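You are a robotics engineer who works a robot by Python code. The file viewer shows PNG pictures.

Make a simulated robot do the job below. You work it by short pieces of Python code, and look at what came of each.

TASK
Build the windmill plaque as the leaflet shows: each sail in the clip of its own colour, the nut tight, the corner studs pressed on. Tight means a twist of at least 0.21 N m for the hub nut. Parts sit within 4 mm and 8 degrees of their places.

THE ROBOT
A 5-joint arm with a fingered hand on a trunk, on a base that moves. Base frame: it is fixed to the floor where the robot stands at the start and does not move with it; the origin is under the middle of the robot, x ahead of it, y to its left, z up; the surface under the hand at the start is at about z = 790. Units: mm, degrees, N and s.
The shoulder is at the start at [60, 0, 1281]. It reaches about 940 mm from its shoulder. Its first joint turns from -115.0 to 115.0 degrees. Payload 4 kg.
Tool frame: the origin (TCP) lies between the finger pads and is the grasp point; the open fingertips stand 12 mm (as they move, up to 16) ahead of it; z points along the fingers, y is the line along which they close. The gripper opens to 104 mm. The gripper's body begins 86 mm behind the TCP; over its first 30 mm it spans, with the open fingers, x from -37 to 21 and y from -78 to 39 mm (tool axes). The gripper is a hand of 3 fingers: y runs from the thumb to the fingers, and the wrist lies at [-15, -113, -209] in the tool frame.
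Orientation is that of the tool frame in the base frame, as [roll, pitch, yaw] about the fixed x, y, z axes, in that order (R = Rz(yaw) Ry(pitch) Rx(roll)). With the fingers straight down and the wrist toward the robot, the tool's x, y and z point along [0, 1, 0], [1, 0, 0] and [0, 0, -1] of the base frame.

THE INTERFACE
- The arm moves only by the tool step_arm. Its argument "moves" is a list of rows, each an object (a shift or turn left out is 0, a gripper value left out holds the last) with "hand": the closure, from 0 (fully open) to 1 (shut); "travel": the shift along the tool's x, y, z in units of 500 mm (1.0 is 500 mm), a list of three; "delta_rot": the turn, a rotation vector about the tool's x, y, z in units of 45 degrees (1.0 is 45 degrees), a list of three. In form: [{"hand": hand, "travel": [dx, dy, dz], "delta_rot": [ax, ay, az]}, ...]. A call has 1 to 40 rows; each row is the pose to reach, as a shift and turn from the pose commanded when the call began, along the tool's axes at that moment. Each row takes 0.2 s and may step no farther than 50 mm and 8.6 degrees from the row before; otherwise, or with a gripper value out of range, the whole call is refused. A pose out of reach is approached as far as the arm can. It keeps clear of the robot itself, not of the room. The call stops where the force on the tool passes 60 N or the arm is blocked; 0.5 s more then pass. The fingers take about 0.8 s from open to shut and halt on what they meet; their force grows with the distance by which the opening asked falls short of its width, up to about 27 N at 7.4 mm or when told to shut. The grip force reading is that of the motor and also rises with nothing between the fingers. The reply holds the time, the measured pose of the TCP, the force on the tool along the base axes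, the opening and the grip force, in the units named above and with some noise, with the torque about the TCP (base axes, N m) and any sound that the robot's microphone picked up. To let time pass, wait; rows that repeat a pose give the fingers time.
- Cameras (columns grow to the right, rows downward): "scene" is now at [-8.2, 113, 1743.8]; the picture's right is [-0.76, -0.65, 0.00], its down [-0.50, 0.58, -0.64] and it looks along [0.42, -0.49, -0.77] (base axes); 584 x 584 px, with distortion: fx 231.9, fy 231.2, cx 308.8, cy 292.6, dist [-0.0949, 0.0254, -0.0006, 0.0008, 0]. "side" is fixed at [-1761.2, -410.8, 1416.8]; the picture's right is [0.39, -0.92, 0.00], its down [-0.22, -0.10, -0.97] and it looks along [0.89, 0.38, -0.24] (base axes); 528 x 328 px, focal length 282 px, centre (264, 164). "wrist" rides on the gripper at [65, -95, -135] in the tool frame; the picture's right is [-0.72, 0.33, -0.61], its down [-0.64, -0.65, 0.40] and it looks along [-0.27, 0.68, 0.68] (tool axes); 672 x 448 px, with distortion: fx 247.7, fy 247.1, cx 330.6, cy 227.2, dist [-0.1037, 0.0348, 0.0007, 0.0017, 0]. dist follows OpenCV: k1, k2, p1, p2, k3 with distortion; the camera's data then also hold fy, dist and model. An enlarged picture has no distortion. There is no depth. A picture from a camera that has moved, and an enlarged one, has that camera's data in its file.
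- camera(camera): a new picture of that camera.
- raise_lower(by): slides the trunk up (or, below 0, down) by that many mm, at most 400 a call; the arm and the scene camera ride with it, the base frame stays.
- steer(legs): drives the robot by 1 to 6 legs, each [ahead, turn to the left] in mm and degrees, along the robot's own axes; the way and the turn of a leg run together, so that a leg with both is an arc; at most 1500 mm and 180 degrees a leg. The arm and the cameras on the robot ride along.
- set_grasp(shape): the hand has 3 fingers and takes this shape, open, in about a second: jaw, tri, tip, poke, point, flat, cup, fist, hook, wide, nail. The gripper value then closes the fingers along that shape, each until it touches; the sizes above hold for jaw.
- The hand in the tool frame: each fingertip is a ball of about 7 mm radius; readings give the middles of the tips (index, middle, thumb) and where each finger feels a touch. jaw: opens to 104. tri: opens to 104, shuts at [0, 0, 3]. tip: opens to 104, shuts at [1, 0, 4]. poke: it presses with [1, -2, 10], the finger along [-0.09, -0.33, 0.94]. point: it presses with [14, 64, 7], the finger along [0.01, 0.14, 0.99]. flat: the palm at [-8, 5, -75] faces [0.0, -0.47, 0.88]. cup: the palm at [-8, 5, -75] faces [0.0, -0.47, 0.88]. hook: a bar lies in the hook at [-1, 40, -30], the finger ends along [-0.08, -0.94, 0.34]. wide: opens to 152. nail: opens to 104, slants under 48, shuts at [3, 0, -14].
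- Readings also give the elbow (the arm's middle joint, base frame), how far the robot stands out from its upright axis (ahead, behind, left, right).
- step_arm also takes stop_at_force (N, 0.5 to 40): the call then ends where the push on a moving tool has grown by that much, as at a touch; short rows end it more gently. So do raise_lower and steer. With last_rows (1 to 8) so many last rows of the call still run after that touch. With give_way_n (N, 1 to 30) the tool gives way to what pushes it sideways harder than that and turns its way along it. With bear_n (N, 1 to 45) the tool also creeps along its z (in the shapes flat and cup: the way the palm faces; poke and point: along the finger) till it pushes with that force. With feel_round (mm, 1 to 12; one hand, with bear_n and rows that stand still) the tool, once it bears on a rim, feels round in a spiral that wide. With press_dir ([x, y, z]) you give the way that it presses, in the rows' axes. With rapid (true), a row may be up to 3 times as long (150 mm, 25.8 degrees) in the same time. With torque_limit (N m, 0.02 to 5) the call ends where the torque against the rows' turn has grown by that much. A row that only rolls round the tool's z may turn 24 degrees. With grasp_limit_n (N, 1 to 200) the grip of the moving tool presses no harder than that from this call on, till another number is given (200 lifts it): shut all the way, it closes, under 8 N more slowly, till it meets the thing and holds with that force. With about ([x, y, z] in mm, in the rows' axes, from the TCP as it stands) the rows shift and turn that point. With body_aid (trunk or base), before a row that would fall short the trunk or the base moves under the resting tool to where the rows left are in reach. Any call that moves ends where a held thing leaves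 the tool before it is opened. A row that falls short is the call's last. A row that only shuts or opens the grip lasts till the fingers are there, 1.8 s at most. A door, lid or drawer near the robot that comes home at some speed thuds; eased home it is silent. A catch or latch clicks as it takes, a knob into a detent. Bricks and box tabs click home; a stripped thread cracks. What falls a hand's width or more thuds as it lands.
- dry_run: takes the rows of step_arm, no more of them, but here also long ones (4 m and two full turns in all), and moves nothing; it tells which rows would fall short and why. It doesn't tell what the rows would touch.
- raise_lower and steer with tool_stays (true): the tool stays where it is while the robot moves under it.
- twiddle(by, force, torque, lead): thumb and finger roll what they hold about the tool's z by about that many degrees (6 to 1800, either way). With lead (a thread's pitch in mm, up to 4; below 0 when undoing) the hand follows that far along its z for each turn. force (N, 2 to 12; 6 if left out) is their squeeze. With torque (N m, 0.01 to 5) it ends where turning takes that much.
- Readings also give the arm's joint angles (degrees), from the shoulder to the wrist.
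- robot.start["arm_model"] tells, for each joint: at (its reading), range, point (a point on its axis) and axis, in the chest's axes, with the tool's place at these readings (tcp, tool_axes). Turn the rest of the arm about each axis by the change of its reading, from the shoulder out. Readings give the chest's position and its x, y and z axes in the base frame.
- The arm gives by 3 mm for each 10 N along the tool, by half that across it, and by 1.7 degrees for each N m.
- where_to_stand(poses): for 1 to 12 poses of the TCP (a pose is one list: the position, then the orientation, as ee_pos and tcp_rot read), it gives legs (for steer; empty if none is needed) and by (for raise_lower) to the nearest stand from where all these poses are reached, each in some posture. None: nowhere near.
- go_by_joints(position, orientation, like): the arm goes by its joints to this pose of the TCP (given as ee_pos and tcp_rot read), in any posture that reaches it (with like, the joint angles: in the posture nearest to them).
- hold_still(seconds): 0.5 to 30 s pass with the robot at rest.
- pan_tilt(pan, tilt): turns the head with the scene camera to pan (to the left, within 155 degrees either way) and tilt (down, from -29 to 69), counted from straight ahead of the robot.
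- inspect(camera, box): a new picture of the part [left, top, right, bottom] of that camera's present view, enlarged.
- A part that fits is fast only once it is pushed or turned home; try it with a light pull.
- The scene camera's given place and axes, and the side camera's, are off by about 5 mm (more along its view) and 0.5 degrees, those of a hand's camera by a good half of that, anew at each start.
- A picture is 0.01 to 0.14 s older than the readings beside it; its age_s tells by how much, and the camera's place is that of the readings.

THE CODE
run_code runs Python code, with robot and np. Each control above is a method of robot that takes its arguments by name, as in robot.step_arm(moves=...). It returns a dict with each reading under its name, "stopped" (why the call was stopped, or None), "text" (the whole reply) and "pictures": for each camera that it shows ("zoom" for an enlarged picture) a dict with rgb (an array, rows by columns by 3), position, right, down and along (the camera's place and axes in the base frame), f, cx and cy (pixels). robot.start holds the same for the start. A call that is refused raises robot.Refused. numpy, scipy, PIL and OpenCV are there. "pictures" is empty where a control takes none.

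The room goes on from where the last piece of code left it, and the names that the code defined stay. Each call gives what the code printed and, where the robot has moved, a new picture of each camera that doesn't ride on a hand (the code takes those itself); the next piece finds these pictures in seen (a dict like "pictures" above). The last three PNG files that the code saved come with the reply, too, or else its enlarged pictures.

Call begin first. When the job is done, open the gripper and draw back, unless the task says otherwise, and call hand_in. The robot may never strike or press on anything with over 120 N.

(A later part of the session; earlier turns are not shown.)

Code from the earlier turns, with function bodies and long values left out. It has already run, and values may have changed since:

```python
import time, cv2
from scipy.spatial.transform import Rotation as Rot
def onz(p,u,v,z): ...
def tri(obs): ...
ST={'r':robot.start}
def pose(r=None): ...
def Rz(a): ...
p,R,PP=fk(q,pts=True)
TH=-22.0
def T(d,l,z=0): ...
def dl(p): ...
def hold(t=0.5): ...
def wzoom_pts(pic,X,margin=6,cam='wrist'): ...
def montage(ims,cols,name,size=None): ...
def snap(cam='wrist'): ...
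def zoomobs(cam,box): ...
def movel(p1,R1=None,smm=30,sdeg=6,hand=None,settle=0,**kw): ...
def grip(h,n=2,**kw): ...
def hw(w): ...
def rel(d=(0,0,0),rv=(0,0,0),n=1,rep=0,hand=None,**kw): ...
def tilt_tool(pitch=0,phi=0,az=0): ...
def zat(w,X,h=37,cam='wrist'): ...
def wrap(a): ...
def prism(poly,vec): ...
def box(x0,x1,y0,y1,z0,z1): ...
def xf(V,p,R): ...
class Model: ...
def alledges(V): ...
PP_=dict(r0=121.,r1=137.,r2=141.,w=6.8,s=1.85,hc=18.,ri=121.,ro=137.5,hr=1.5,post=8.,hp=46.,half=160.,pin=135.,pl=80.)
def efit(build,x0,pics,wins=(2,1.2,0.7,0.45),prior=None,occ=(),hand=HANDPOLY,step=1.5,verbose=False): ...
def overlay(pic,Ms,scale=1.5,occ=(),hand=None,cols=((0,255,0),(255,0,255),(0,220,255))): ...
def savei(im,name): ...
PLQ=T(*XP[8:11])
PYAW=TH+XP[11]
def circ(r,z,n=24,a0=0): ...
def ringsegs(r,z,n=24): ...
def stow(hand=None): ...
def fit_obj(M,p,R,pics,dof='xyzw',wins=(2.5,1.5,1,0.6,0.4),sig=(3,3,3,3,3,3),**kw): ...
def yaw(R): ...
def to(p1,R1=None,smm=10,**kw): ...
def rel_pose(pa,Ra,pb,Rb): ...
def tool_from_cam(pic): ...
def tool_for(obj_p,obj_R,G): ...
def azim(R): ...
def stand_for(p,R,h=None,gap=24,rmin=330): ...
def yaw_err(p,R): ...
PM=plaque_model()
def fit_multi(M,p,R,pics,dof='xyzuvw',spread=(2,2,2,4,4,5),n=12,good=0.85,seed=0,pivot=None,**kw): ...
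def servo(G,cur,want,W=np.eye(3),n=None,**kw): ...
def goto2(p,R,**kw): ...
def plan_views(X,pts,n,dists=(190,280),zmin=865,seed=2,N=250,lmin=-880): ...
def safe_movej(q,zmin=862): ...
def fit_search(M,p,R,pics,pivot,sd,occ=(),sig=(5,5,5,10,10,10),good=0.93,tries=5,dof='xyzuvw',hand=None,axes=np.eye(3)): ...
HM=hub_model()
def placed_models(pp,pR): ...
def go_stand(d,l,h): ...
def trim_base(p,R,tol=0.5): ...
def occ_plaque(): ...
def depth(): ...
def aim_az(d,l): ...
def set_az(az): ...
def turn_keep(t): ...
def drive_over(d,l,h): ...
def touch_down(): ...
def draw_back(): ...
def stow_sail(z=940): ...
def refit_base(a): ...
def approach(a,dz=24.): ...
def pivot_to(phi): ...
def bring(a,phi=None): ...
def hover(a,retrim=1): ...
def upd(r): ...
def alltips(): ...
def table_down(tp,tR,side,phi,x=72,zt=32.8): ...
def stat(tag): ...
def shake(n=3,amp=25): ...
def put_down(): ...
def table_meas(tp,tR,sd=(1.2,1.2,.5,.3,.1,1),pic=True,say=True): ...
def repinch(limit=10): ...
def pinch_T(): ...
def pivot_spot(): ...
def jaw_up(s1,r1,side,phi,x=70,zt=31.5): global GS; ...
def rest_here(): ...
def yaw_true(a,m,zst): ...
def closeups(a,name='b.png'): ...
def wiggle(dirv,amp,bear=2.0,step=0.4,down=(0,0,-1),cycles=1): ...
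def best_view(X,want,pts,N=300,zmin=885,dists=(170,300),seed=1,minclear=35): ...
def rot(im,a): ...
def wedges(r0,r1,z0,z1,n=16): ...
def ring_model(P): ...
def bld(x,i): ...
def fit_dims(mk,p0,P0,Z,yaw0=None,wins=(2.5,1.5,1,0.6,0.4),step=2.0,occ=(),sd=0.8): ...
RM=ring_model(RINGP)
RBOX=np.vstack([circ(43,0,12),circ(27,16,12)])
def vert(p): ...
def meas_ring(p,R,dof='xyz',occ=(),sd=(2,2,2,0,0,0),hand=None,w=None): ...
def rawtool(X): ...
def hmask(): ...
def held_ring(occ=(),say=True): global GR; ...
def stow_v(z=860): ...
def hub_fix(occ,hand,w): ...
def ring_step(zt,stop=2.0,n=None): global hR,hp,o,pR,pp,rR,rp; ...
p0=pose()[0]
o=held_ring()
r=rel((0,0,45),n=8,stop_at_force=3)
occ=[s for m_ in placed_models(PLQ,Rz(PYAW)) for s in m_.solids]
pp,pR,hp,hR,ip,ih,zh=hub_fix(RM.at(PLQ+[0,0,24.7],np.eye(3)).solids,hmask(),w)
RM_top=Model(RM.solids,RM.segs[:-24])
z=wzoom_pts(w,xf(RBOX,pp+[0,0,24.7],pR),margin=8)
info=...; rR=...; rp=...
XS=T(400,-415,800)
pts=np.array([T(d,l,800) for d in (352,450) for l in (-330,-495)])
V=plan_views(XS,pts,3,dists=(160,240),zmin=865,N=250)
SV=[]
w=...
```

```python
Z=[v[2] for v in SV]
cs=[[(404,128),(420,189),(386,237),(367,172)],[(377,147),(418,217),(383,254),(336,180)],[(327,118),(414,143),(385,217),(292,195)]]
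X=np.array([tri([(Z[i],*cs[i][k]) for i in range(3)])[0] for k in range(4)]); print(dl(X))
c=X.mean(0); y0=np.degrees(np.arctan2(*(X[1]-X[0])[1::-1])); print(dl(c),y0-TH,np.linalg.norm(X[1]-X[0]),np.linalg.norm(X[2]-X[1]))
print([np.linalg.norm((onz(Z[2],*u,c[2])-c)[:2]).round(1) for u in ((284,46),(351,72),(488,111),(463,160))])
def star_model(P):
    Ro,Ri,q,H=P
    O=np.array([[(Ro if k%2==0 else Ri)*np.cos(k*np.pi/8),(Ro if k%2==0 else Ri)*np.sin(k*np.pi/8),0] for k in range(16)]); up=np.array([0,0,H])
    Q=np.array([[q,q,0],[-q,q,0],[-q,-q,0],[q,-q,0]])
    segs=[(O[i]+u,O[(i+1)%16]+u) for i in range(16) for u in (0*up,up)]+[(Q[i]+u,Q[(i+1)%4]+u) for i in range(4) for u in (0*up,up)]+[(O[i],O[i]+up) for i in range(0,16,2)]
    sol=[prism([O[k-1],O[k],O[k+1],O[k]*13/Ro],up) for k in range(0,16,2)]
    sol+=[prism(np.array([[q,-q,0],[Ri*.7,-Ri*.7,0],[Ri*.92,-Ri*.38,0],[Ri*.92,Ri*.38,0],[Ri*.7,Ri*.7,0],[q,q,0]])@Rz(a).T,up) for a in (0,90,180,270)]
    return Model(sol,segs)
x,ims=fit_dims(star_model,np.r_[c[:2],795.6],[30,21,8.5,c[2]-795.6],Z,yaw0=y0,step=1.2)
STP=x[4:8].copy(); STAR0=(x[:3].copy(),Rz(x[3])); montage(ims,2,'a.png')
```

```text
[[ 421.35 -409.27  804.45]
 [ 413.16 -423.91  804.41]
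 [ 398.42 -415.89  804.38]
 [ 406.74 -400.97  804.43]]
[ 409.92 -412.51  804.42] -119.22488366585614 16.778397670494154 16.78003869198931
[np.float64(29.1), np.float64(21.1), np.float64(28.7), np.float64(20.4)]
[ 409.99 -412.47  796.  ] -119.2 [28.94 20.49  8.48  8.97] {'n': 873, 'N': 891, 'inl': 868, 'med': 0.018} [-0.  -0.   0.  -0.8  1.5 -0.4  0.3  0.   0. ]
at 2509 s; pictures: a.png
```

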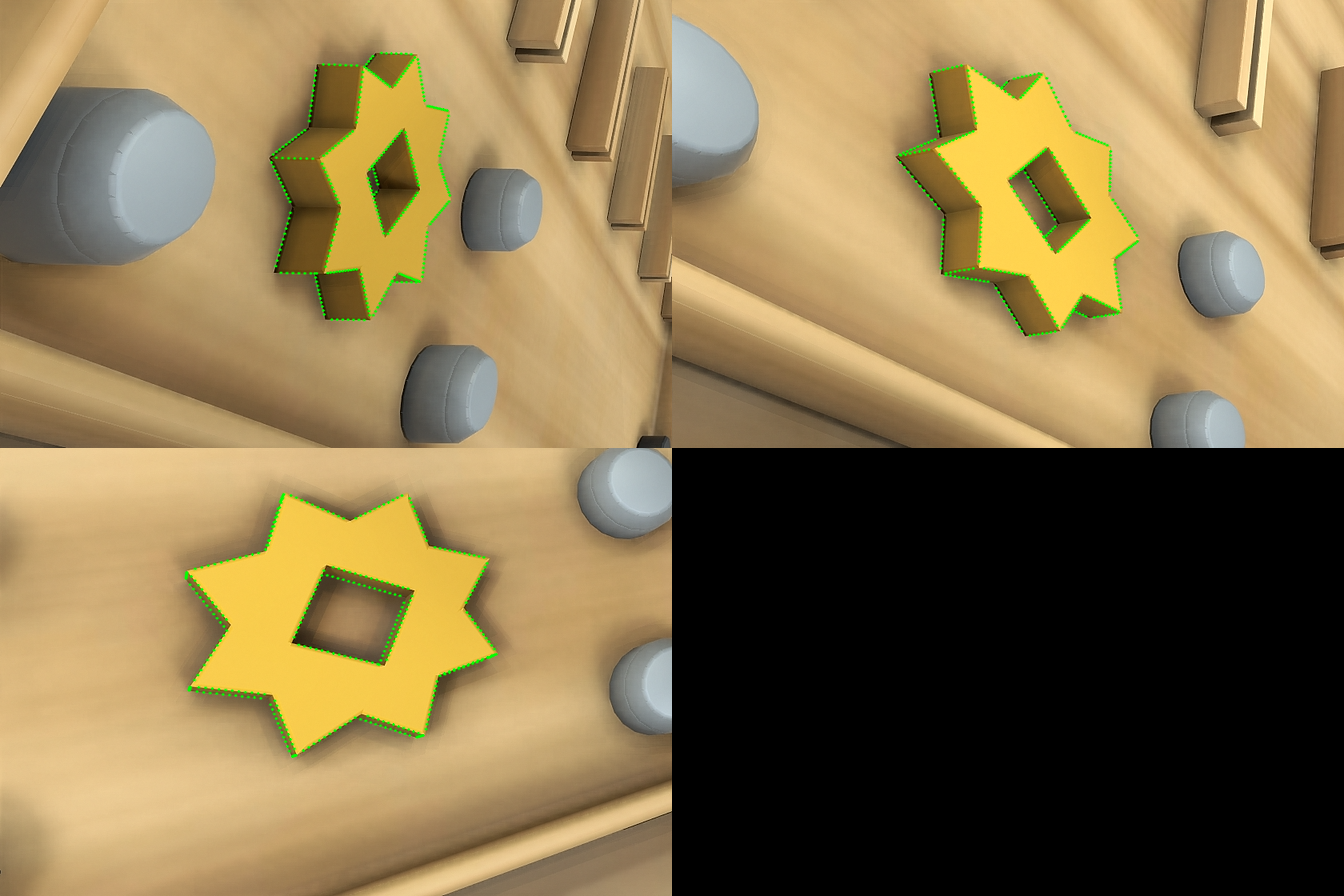

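```python
STP=np.array([29,20.5,8.5,9.]); STM=star_model(STP)
Z1=[v[1] for v in SV]
tops=[[(398,92),(322,245),(511,266),(487,365)],[(285,93),(228,221),(492,306),(482,385)],[(114,85),(130,290),(589,53),(608,172)]]
STUDS=[]
for k in range(4):
    X,e=tri([(Z1[i],*tops[i][k]) for i in range(3)]); print(dl(X),e); STUDS.append(X)
def stud_model(P):
    R,h1,r2,H=P; n=24
    return Model([prism(circ(R,0),[0,0,h1]),np.vstack([circ(R,h1),circ(r2,H)])],ringsegs(R,0,n)+ringsegs(R,h1,n)+ringsegs(r2,H,n))
STUDP=[]
ims=[]
for k in (2,3):
    x,im=fit_dims(stud_model,np.r_[STUDS[k][:2],795.6],[12,10,9,STUDS[k][2]-795.6],Z,step=1.0,wins=(1.5,1,0.6,0.4)); ims=im
montage(ims,2,'a.png')
draw_back(); stow(); r=upd(robot.set_grasp(shape='nail')); ims=[]
for wd in (70,54,48,42,36,30,22):
    grip(hw(wd),n=3); hold(); print(wd,ST['r']['width'],ST['r']['fingertips'])
    if wd in (54,42,30,22): ims.append(zoomobs('wrist',[250,200,430,340])['rgb'])
montage(ims,2,'b.png')
```

```text
[ 434.95 -347.21  810.01] [0.88, 1.36, 0.75]
[ 380.79 -344.67  809.69] [1.64, 2.31, 1.22]
[ 430.94 -478.24  806.93] [1.82, 2.46, 0.81]
[ 378.45 -474.31  808.04] [2.1, 2.56, 0.62]
[1215.64 -164.88  591.21] 21.6 [    18.59     15.92  -7116.44 -17327.47] {'n': 1241, 'N': 9590, 'inl': 143, 'med': 10.777} [-844.4 -196.8  126.7 -814.4 -127.7  122.6 -828.8    2.5    0.1]
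[ 378.77 -475.9   794.83] 22.0 [12.18  9.89  9.27 14.3 ] {'n': 102, 'N': 106, 'inl': 82, 'med': 0.064} [-0.   0.   1.  -0.5 -0.  -0.   0.2  0.  -0. ]
70 70.8 [[-0.1, 42.4, 3.0], [-8.7, -4.9, -47.1], [-1.0, -43.0, 2.0]]
54 54.5 [[-0.7, 33.6, -9.1], [-8.9, -4.3, -47.1], [0.0, -33.5, -10.3]]
48 48.1 [[1.6, 31.2, -13.7], [-8.9, -4.3, -47.1], [1.3, -32.5, -14.1]]
42 42.9 [[0.8, 27.7, -14.1], [-8.9, -4.3, -47.1], [1.2, -28.8, -15.3]]
36 36.8 [[0.9, 26.3, -14.0], [-8.9, -4.3, -47.1], [0.9, -26.1, -15.0]]
30 29.3 [[1.8, 21.8, -12.8], [-8.9, -4.3, -47.1], [1.9, -23.1, -13.7]]
22 21.9 [[2.6, 20.0, -13.9], [-8.9, -4.3, -47.1], [1.9, -18.4, -15.3]]
at 2529 s; pictures: scene, side, a.png, b.png
```

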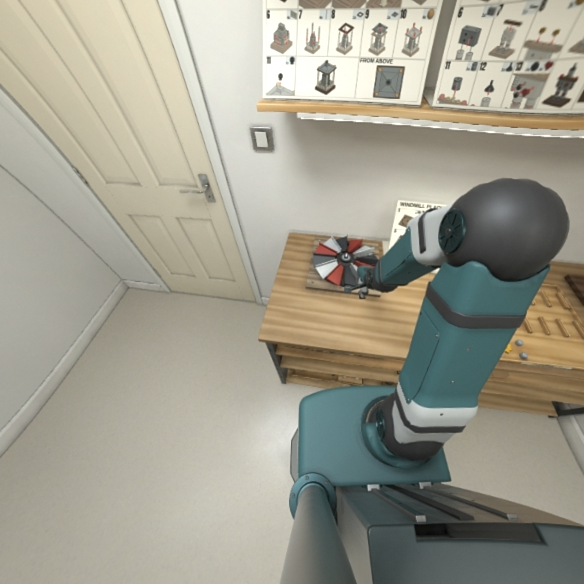

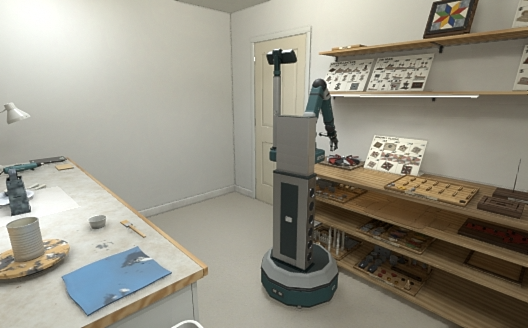

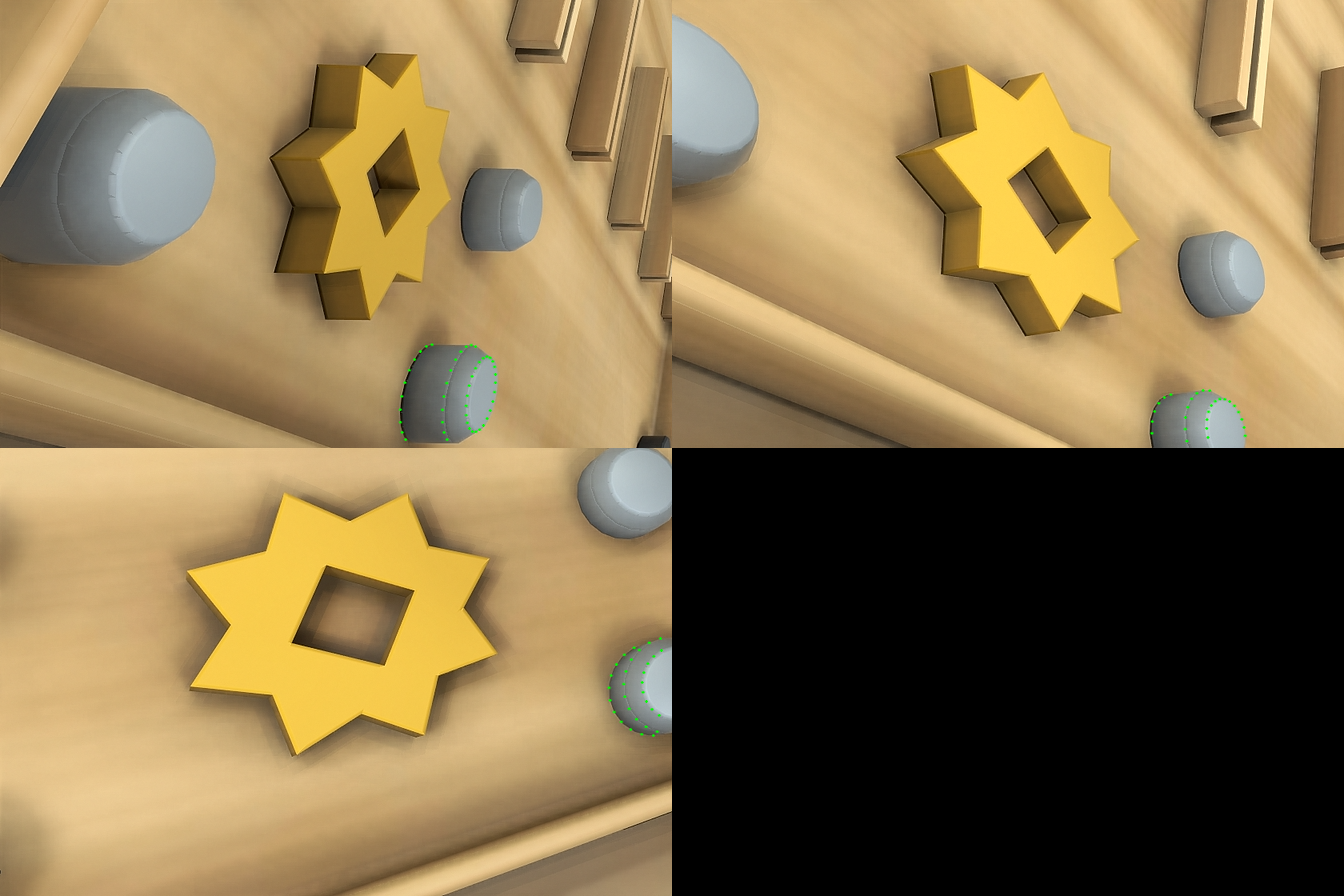

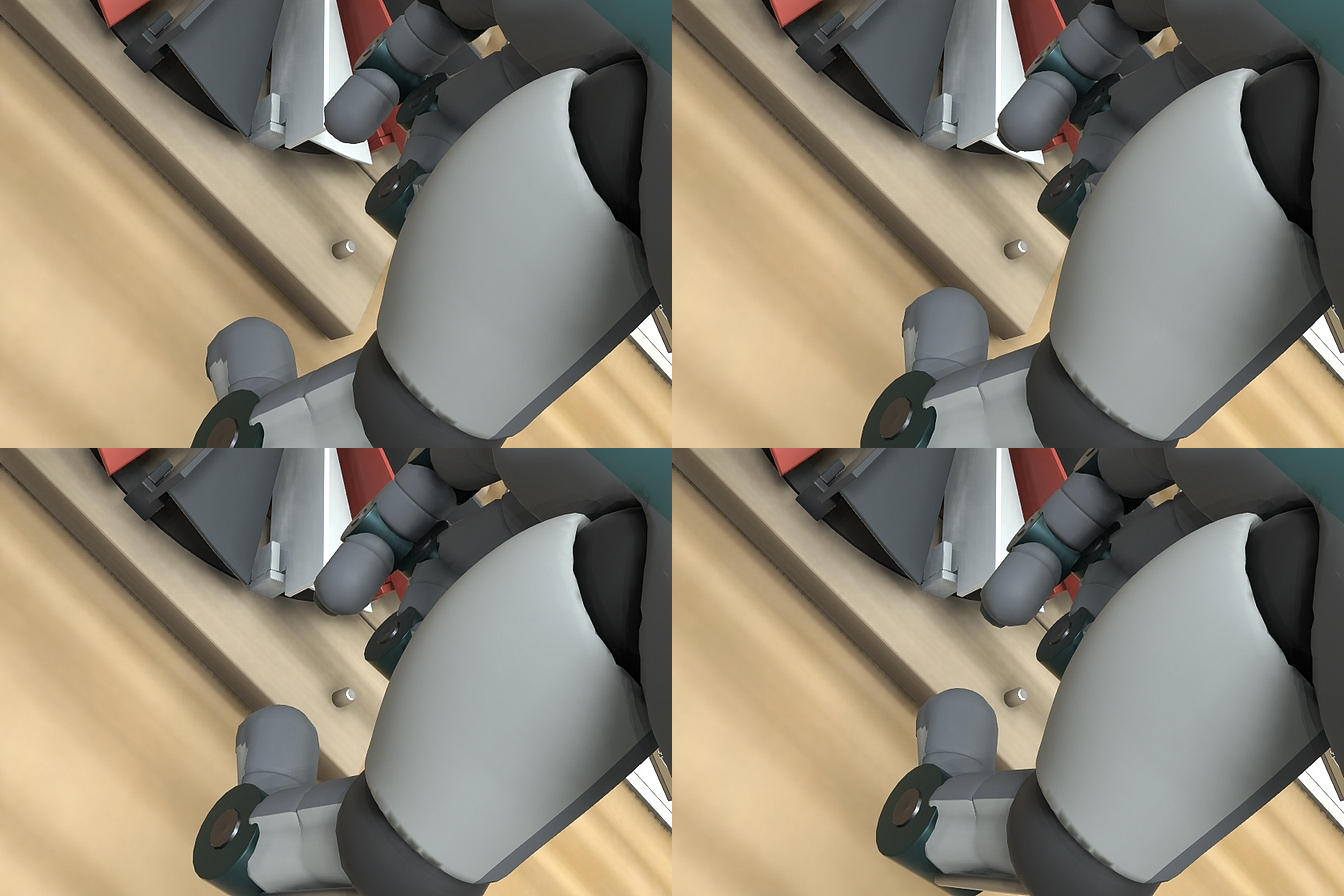

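```python
STARBOX=np.vstack([circ(30,0,12),circ(30,9,12)])
def nmask():
    f=np.array(ST['r']['fingertips']); t=rawtool(f[2])[0]; u=rawtool(f[0])[0]
    return np.array([t+(-16,0),t+(-12,-14),t+(4,-17),t+(16,-8),t+(19,4),(348,t[1]+2),(345,262),(352,246),u+(10,13),u+(-4,14),u+(-13,5),u+(-11,-10),u+(15,-45),(400,160),(672,160),(672,448),(290,448),t+(-28,40),t+(-26,22)])
def meas_star(p,R,dof='xyzw',occ=(),sd=(2,2,1,0,0,3),hand=None,w=None):
    if w is None: hold(); w=snap()
    z=wzoom_pts(w,xf(STARBOX,p,R),margin=8); hand=nmask() if hand is None else hand
    p1,R1,info=fit_search(STM,p,R,[z],p+R@[0,0,5],sd,occ,dof=dof,good=0.88,hand=hand,tries=3)
    return p1,R1,info,z,w
grip(hw(48),n=3)
sp,sR=STAR0; azp=yaw(sR)+90-22.5; print(azp-TH)
pt=sp+[0,0,-7]; Rt=tilt_tool(0,0,azp); st=stand_for(pt,Rt); print(st)
go_stand(*st[:3]); trim_base(pt,Rt,tol=1.0)
p=pt+[0,0,80]; goto2(p,vert(p),minclear=15); p=pt+[0,0,30]; to(p,vert(p),smm=15)
sp,sR,info,z,w=meas_star(sp,sR); print(dl(sp),yaw(sR)-TH,info['q'],azim(pose()[1])-TH)
im=w['rgb'].copy(); cv2.polylines(im,[nmask().astype(np.int32)],True,(0,255,0),1)
montage([overlay(z,STM.at(sp,sR),1,(),nmask()),im],2,'a.png')
```

```text
-51.69811360314458
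(np.float64(6.1660177865565515), np.float64(23.566754599066833), np.float64(-20.0), np.float64(428.0))
base [  9.2  23.6 -18.8] [14.7, 20.6, -40.9] [17.4, 18.4, 1142.3] t 2542.6
yaw err 0.36
[ 409.22 -412.65  795.47] -119.18143136630201 0.99 -52.22891390499234
at 2547 s; pictures: scene, side, a.png
```

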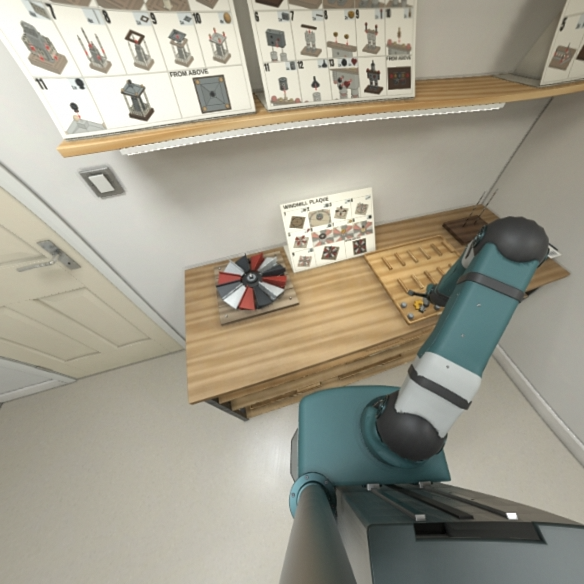

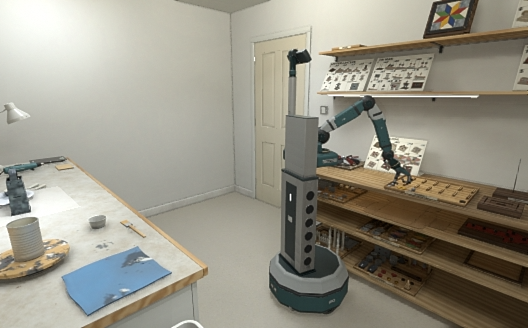

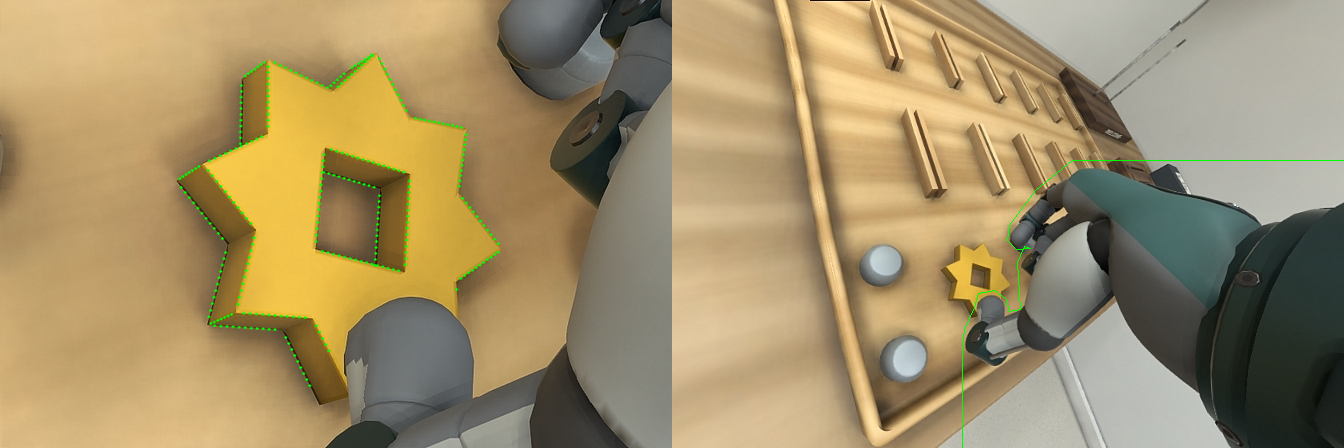

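```python
def mid_T(): f=np.array(ST['r']['fingertips']); return (f[0]+f[2])/2
for k in (20,11):
    p,R=tool_from_cam(z); r=rel(sp+[0,0,k]-(p+R@mid_T()),n=6,stop_at_force=2.0); sp,sR,info,z,w=meas_star(sp,sR,sd=(1,1,1,0,0,1))
    p,R=tool_from_cam(z); print(info['q'],'star-mid',R.T@(sp-p)-mid_T(),r['stopped'],ST['r']['mean force'],ST['r'].get('touch'))
savei(overlay(z,STM.at(sp,sR),1,(),nmask()),'a.png')
```

```text
0.978 star-mid [-0.43 -0.72 19.83] None [-0.13, -0.04, -0.03] None
0.943 star-mid [-0.05  0.24 11.23] None [0.11, 0.5, -0.01] None
at 2551 s; pictures: scene, side, a.png
```

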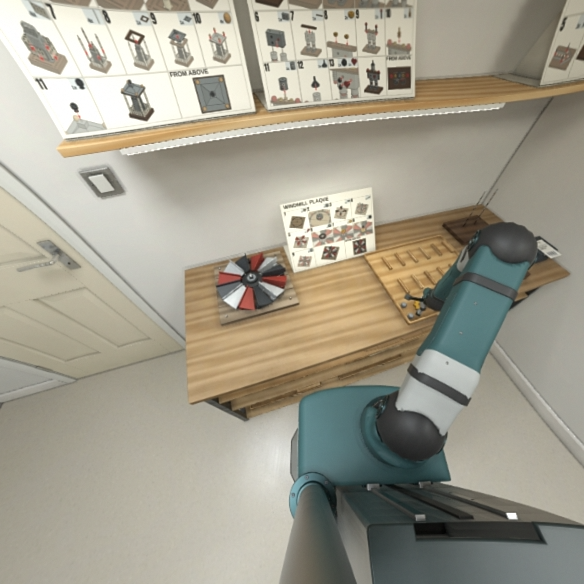

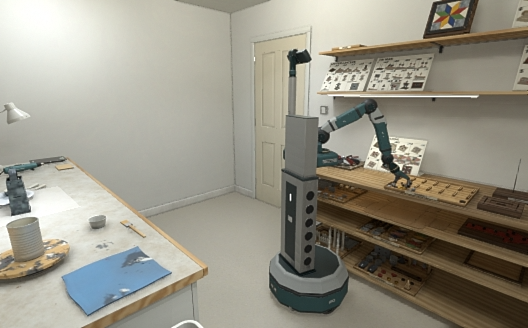

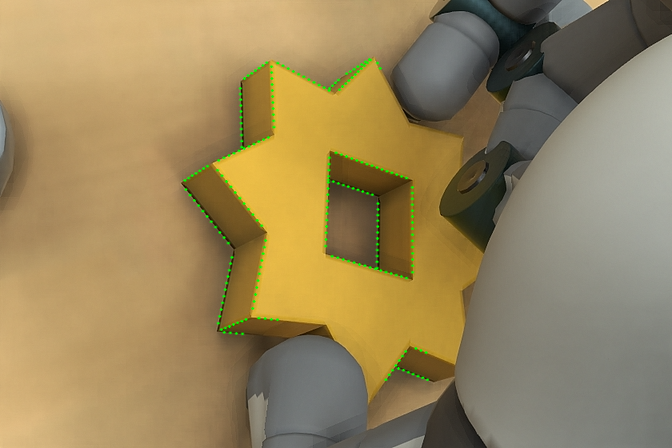

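```python
r=upd(robot.step_arm(moves=[{'hand':hw(48)}]*6,bear_n=3)); print(r['contact_force'],r['fingertips'],r.get('touch'))
r=upd(robot.step_arm(moves=[{'hand':1.0}]*3,bear_n=3,grasp_limit_n=5)); hold(); r=ST['r']; print(r['mean force'],r['width'],r['gripper_force'],r['fingertips'],r.get('touch'))
sp,sR,info,z,w=meas_star(sp,sR,sd=(1,1,1,0,0,2)); GT=rel_pose(*tool_from_cam(z),sp,sR); print(info['q'],GT[0],GT[0]-mid_T())
def held_star(occ=(),say=True):
    global GT
    hold(); w=snap(); p,R=tool_from_cam(w)
    sp,sR,info,z,w=meas_star(p+R@GT[0],R@GT[1],dof='xyzuvw',occ=occ,sd=(1,1,1,3,3,2),w=w)
    if info['q']>0.7: GT=rel_pose(p,R,sp,sR)
    if say: print('star q',info['q'],'in tool',GT[0],'axis',GT[1][:,2].round(3),'tilt',np.degrees(sR[:2,2]).round(1),'yaw-az',round(wrap(yaw(sR)-azim(R)),1),'w',ST['r']['width'],'gf',ST['r']['gripper_force'],'F',ST['r']['mean force'],ST['r'].get('touch'))
    return sp,sR,info,z,w
if r.get('touch') and r['gripper_force']>3: rel((0,0,8),n=2); o=held_star(); savei(overlay(o[3],STM.at(*o[:2]),1,(),nmask()),'a.png')
```

```text
[-0.7, -1.1, 2.4] [[1.1, 31.4, -14.1], [-8.9, -4.3, -47.1], [1.1, -32.4, -13.4]] [None, None, [-2.2, -26.9, -6.2]]
[-0.1, -0.49, 2.5] 41.6 4.8 [[2.1, 28.4, -13.9], [-8.9, -4.2, -56.2], [2.4, -28.0, -14.7]] [[2.3, 23.0, -11.3], None, [3.9, -21.7, -11.0]]
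0.969 [ 1.47  0.17 -6.79] [-0.78 -0.03  7.51]
star q 0.831 in tool [ 1.1   0.47 -6.48] axis [ 0.01 -0.01 -1.  ] tilt [0.6 0.6] yaw-az -69.3 w 41.4 gf 4.6 F [-0.36, -0.09, -0.19] [[2.2, 23.3, -12.4], None, [4.1, -22.4, -10.9]]
at 2556 s; pictures: scene, side, a.png
```

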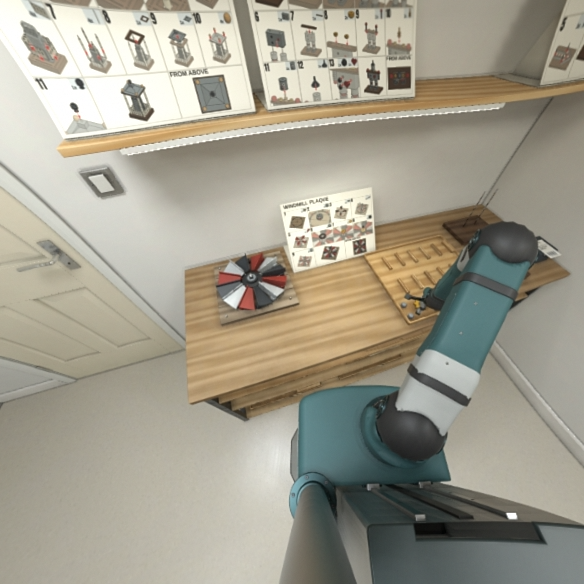

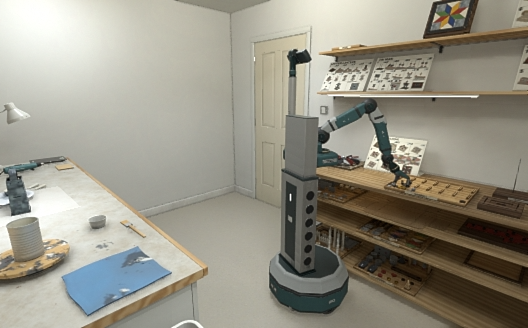

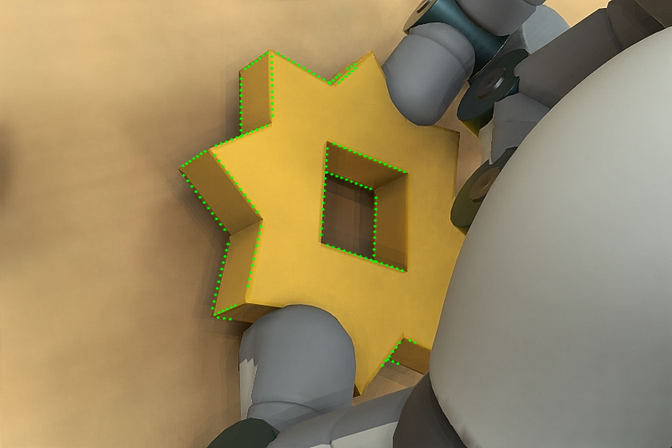

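```python
rel((0,0,32),n=4); o=held_star()
def star_goal(z=40.6):
    p,R=pose(); best=None
    for k in range(4):
        pt,Rt=tool_for(PLQ+[0,0,z],Rz(PYAW+90*k),GT)
        if best is None or abs(wrap(azim(Rt)-TH+20))<abs(wrap(azim(best[1])-TH+20)): best=(pt,Rt,k)
    return best
stow_v(845); o=held_star(); pt,Rt,KS=star_goal(); st=stand_for(pt,Rt); print(st,azim(Rt)-TH)
drive_over(*st[:3]); o=held_star(); pt,Rt,KS=star_goal(); print('yaw err',yaw_err(pt,Rt))
savei(overlay(o[3],STM.at(*o[:2]),0.8,(),nmask()),'a.png')
```

```text
star q 0.914 in tool [ 1.54  0.17 -6.67] axis [-0. -0. -1.] tilt [-0.4  0. ] yaw-az -68.8 w 41.4 gf 5.1 F [0.19, -0.23, -0.08] [[1.9, 22.6, -12.6], None, [3.3, -21.7, -11.4]]
star q 0.894 in tool [ 1.54  0.22 -6.64] axis [ 0. -0. -1.] tilt [-0.  -0.1] yaw-az -68.8 w 41.3 gf 4.7 F [0.05, -0.23, -0.04] [[1.6, 23.2, -12.1], None, [3.4, -22.0, -11.3]]
(np.float64(11.701732643138357), np.float64(490.356263271658), np.float64(-20.0), np.float64(612.0)) -21.975815654250077
base [ 12.6 493.2 -20.6]
star q 0.917 in tool [ 1.42  0.56 -6.74] axis [ 0.03  0.   -1.  ] tilt [0.8 0.7] yaw-az -69.9 w 40.6 gf 4.7 F [0.28, -0.24, -0.13] [[0.5, 22.7, -10.7], None, [2.6, -22.1, -12.2]]
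yaw err 2.732698145414048
at 2594 s; pictures: scene, side, a.png
```

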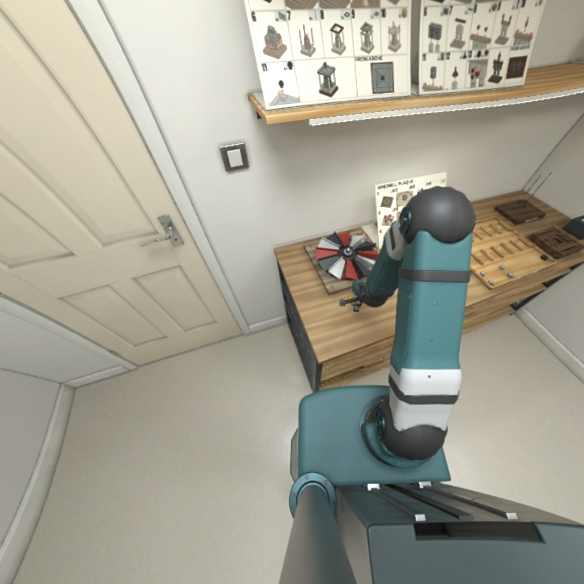

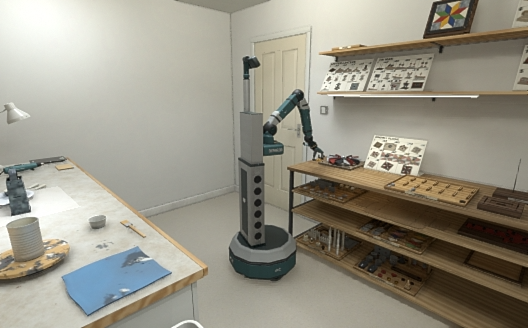

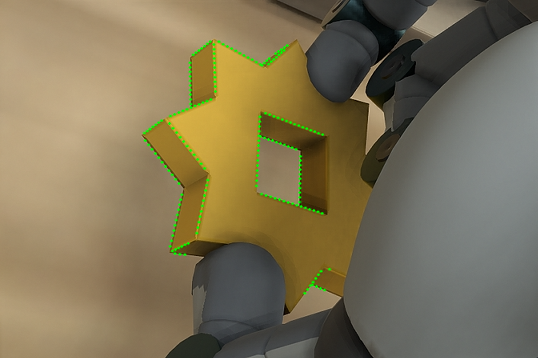

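```python
print(PP if 'PP' in globals() else '')
p=pose()[0]; movel([p[0],p[1],PLQ[2]+100],smm=12)
t=PLQ+[0,0,105]; movel(t,vert(t),smm=18)
o=held_star(); w=o[4]
z=zat(w,PLQ+[0,0,45],h=30); z2=wzoom_pts(w,xf(RBOX,PLQ+[0,0,24.7],np.eye(3)),margin=6)
SAILOCC=[s for m_ in placed_models(PLQ,Rz(PYAW)) for s in m_.solids]
montage([overlay(z,[PM.at(PLQ,Rz(PYAW)),HM.at(PLQ,Rz(PYAW))],1,STM.at(*o[:2]).solids+RM.at(PLQ+[0,0,24.7],np.eye(3)).solids,nmask()),z2['rgb']],2,'a.png')
```

```text
[[  60.      0.39 1180.6 ]
 [  60.01    0.4  1280.6 ]
 [ 304.5  -192.05 1421.12]
 [ 212.42 -119.51 1084.33]
 [ 262.47 -158.96 1055.43]]
star q 0.886 in tool [ 1.39  0.6  -6.73] axis [ 0.04  0.   -1.  ] tilt [1.7 1.2] yaw-az -68.9 w 40.7 gf 5.0 F [-0.26, 0.16, -0.24] [[1.8, 23.0, -11.4], None, [3.0, -22.2, -10.2]]
at 2599 s; pictures: scene, side, a.png
```

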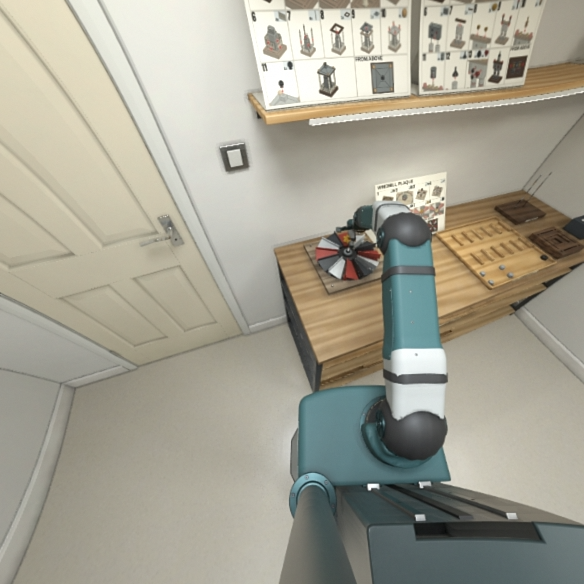

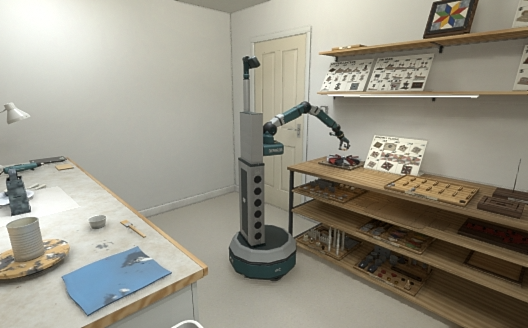

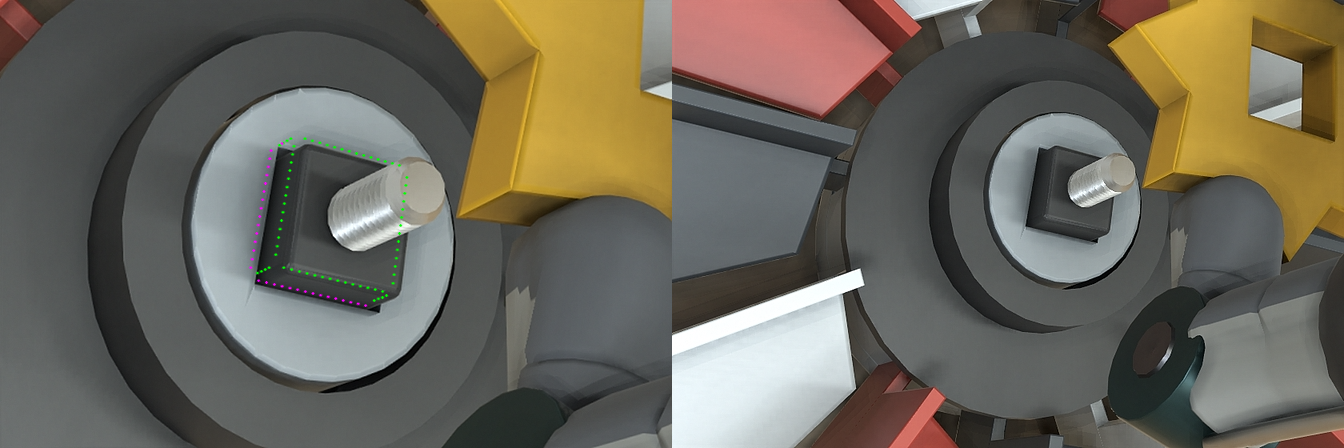

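```python
print(PP_)
socc=STM.at(*o[:2]).solids
RSOL=RM.at(np.array([0,0,24.7]),np.eye(3)).solids
pp,pR,hp,hR,ip,ih,zh=hub_fix(socc+[xf(s,PLQ,np.eye(3)) for s in RSOL],nmask(),w); print(dl(pp),yaw(pR)-TH,pR.T@(hp-pp),ip,ih)
def sil(R,z0,z1,cam):
    "the two outline edges of an upright cylinder as seen from cam (model axes)"
    D=np.hypot(*cam[:2]); a=np.arctan2(cam[1],cam[0]); b=np.arccos(min(1,R/D))
    return [((R*np.cos(t),R*np.sin(t),z0),(R*np.cos(t),R*np.sin(t),z1)) for t in (a+b,a-b)]
def thread_model(cam,top=62.,Rt=4.0,rt=3.0):
    return Model([prism(circ(Rt-0.15,45.6,12),[0,0,top-46.6])],sil(Rt,47,top-1,cam)+ringsegs(rt,top,8))
cam=pR.T@(w['position']-pp)
def b(x,i): return thread_model(cam,*x[2:]).at(pp+pR@[x[0],x[1],0],pR)
x,info=efit(b,[0,0,62,4,3],[z],wins=(1.5,1,0.6,0.4),step=0.5,hand=nmask(),prior=lambda x:np.array(x[:2])*1.0); print(x,info)
RM_top=Model(RM.solids,RM.segs[:-48])
rp,rR,ir=fit_obj(RM_top,pp+[0,0,24.7],np.eye(3),[z2],dof='xy',occ=SAILOCC+socc+HM.at(hp,hR).solids[1:]+thread_model(cam).at(pp,pR).solids,hand=nmask(),wins=(1.5,1,0.6,0.4)); print(pR.T@(rp-pp),ir)
montage([overlay(z,[PM.at(pp,pR),HM.at(hp,hR),b(x,0)],1,socc+[xf(s,pp,np.eye(3)) for s in RSOL],nmask()),overlay(z2,RM_top.at(rp,rR),1,SAILOCC+socc,nmask())],2,'a.png')
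```

```text
{'r0': np.float64(120.4004566512176), 'r1': np.float64(136.02920158988266), 'r2': np.float64(140.16002905893194), 'w': np.float64(6.875500829662897), 's': np.float64(2.114277850850604), 'hc': np.float64(17.162082845993847), 'ri': 121.0, 'ro': 137.5, 'hr': 1.5, 'post': np.float64(7.860457738812737), 'hp': np.float64(45.62179004087188), 'half': 160.0, 'pin': 135.0, 'pl': 80.0}
[746.99 212.53 809.41] -0.6179385616638982 [-0.16  0.16 -0.  ] {'n': 171, 'N': 211, 'inl': 118, 'med': 0.158, 'sd': array([0.14, 0.18, 0.49, 0.12, 0.13, 0.06])} {'n': 20, 'N': 20, 'inl': 20, 'med': 0.007, 'sd': array([0.16, 0.17, 1.44])}
[-0.25 -0.04 62.92  3.95  3.21] {'n': 60, 'N': 60, 'inl': 60, 'med': 0.006, 'sd': array([0.4 , 0.56, 1.12, 0.07, 0.21])}
[-0.56  0.18 24.7 ] {'n': 154, 'N': 156, 'inl': 147, 'med': 0.069, 'sd': array([0.09, 0.08])}
at 2599 s; pictures: a.png
```

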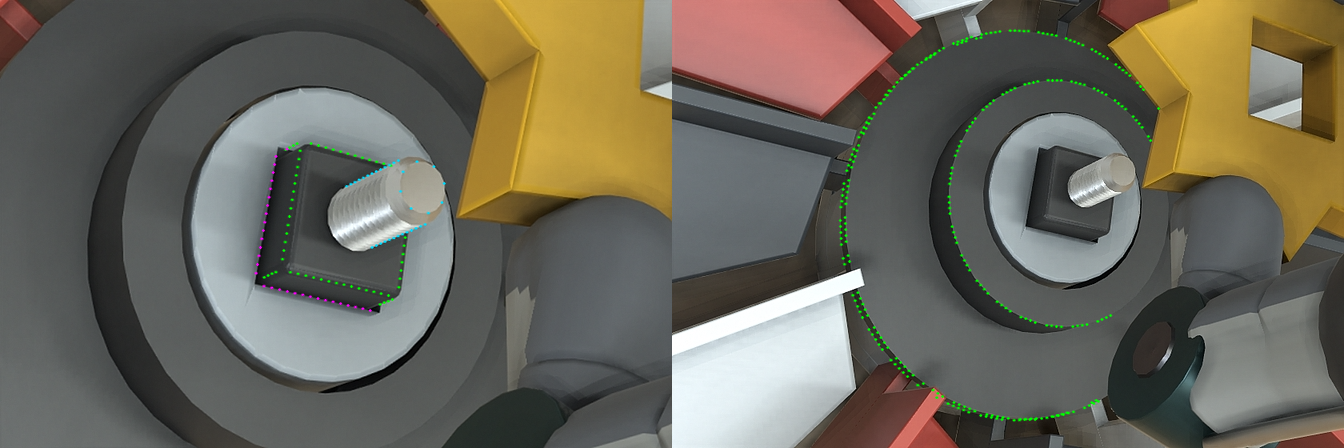

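```python
RING_OFF=np.array([-0.55,0.15,24.7]); THTOP=62.7
POSTM=Model([box(-7.86,7.86,-7.86,7.86,0,45.6)],alledges(box(-7.86,7.86,-7.86,7.86,39,45.6)))
BOSS=Model([prism(circ(18,24.7),[0,0,15.8])],HM.segs[-4:]+[-0.16,0.16,0])
def centre_model(cam,extra=None):
    M=RM_top.at(RING_OFF,np.eye(3))+POSTM+BOSS+thread_model(cam,THTOP,4,3.2)
    return M if extra is None else M+extra
def meas_centre(w,occ,hand,extra=None,p0=None):
    p0=PLQ if p0 is None else p0; R0=Rz(PYAW); M=centre_model(R0.T@(w['position']-p0),extra)
    z2=wzoom_pts(w,xf(RBOX,p0+[0,0,24.7],R0),margin=6); z1=zat(w,p0+[0,0,52],h=34)
    pp,pR,ip=fit_multi(M,p0,R0,[z2,z1],dof='xyz',spread=(1,1,1,0,0,0),n=5,good=0.75,sig=(2,2,2,1,1,1),wins=(2,1.2,0.7,0.45),occ=list(occ)+SAILOCC,hand=hand,step=1.0)
    return pp,pR,ip,z1,z2,M
def star_meas():
    global o,sp,sR,pp,pR
    o=held_star(occ=[xf(s,PLQ,Rz(PYAW)) for s in thread_model(np.array([100,0,0]),THTOP).solids],say=False); sp,sR=o[:2]; occ=STM.at(sp,sR).solids
    pp,pR,ip,z1,z2,M=meas_centre(o[4],occ,nmask())
    e=Rot.from_matrix((pR@Rz(90*KS)).T@sR).as_rotvec(degrees=True)
    print('star-post',pR.T@(sp-pp),'turn',e.round(1),'q',o[2]['q'],ip['inl'],ip['N'],ip.get('sd'),'F',ST['r']['mean force'],'w',ST['r']['width'])
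    montage([overlay(z2,[STM.at(sp,sR),M.at(pp,pR)],1,SAILOCC,nmask()),overlay(z1,[STM.at(sp,sR),M.at(pp,pR)],1,SAILOCC,nmask())],2,'a.png')
sp,sR=o[:2]
r=servo(GT,(sp,sR),(pp+[0,0,69],pR@Rz(90*KS)),W=np.diag([1,1,1.]),stop_at_force=2); star_meas()
r=servo(GT,(sp,sR),(pp+[0,0,49],pR@Rz(90*KS)),W=np.diag([1,1,1.]),n=10,stop_at_force=1.5) if np.linalg.norm((sp-pp)[:2])<2.5 else None; print(r and r['stopped']); star_meas()
```

```text
star-post [-0.62  0.13 69.52] turn [-0.4 -2.1 -0.6] q 0.88 315 364 [0.08 0.13 0.24] F [0.18, 0.17, -0.35] w 40.7
None
star-post [ 0.42 -0.46 48.18] turn [-0.1 -2.  -1.5] q 0.968 240 270 [0.12 0.23 0.47] F [0.08, 0.41, -0.12] w 40.7
at 2605 s; pictures: scene, side, a.png
```

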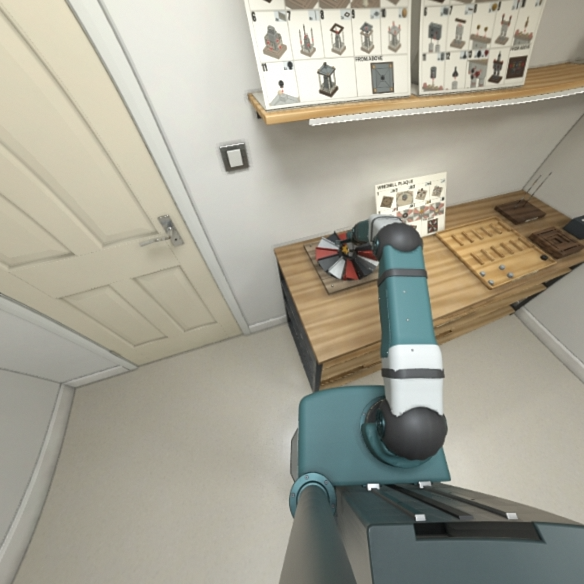

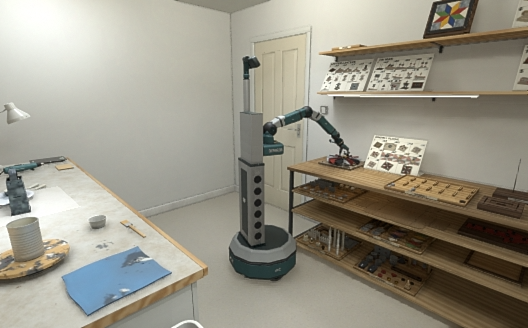

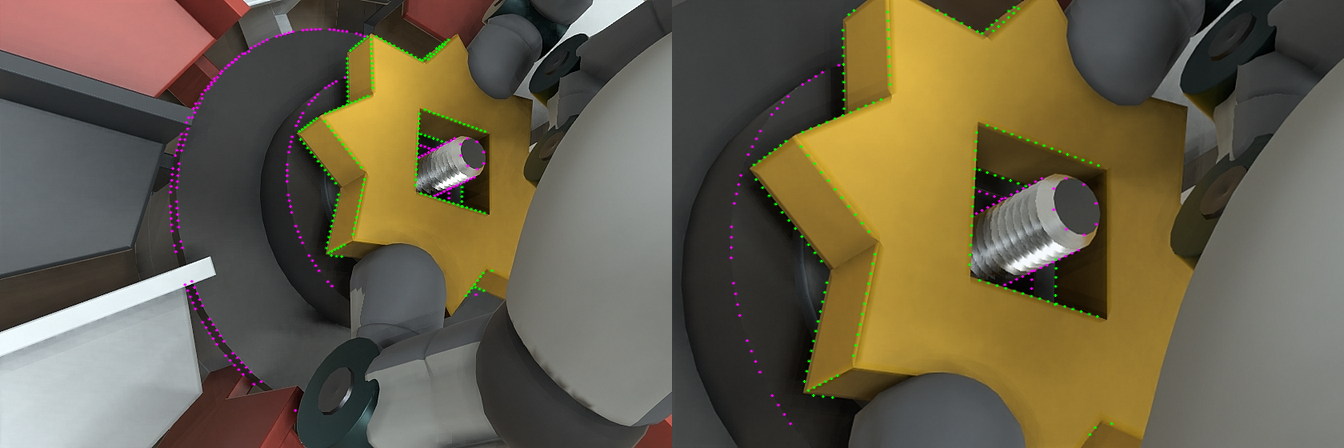

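```python
d=pp+[0,0,39.5]-sp; d[:2]*=0.7; r=rel(d,n=12,stop_at_force=2); print(r['stopped']); star_meas(); print(ST['r'].get('touch'),ST['r']['ft_torque'])
```

```text
stopped in row 6: the force on the tool changed by as much as was asked; the commanded pose now lies on the row's line, as far along as the tool got
star-post [ 0.68 -0.07 45.37] turn [-0.  -2.2 -1.3] q 0.96 240 277 [0.11 0.2  0.36] F [-0.42, -0.1, 0.2] w 40.7
[[0.7, 23.3, -10.9], None, [3.2, -22.2, -10.9]] [-0.01, -0.01, -0.01]
at 2607 s; pictures: scene, side, a.png
```

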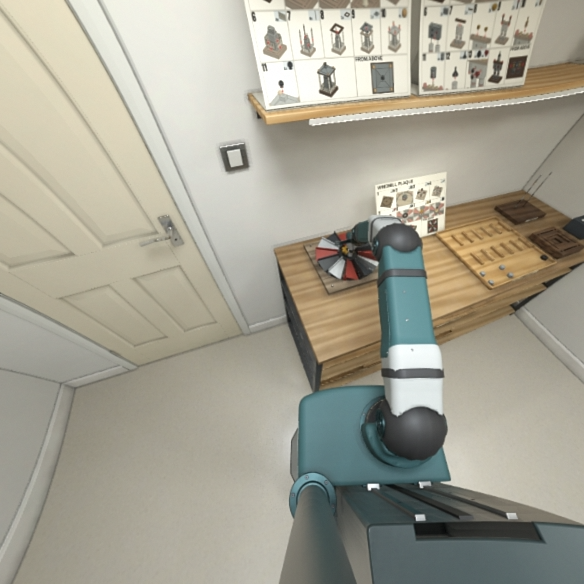

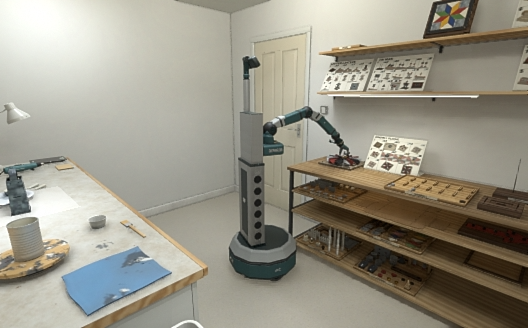

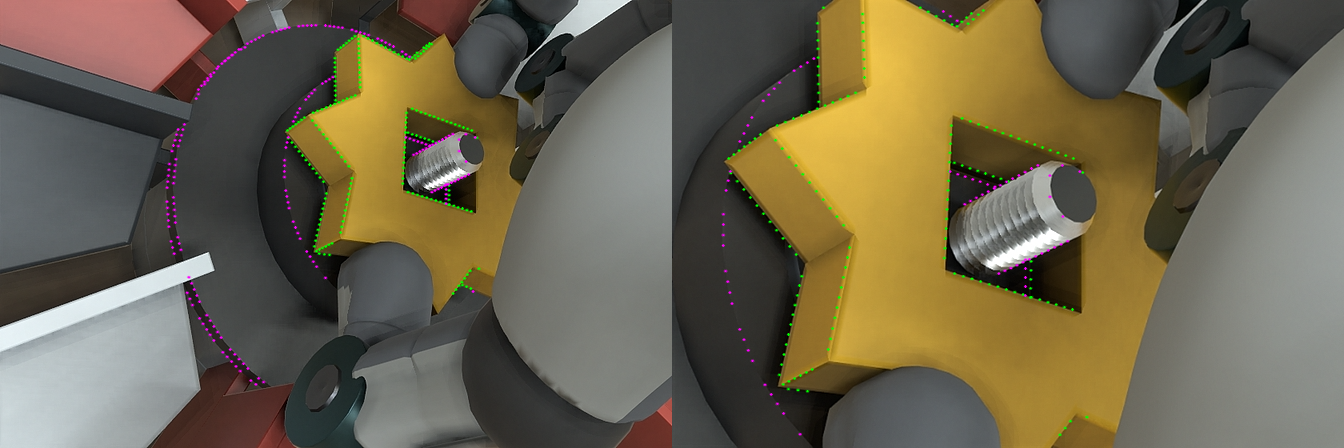

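```python
p0=pose()[0]; r=wiggle(-pR[:,0],1.5,bear=1.5,step=0.3); print(r['stopped'],pR.T@(pose()[0]-p0)); star_meas(); print(ST['r'].get('touch'),ST['r']['ft_torque'])
```

```text
None [-1.18 -0.82 -4.9 ]
star-post [ 0.38  0.14 40.27] turn [ 0.6 -1.5 -0.9] q 0.864 224 255 [0.14 0.23 0.41] F [-2.18, 0.32, 1.92] w 37.3
[[1.6, 24.0, -12.2], None, [4.4, -22.0, -9.9]] [-0.03, -0.03, 0.02]
at 2612 s; pictures: scene, side, a.png
```

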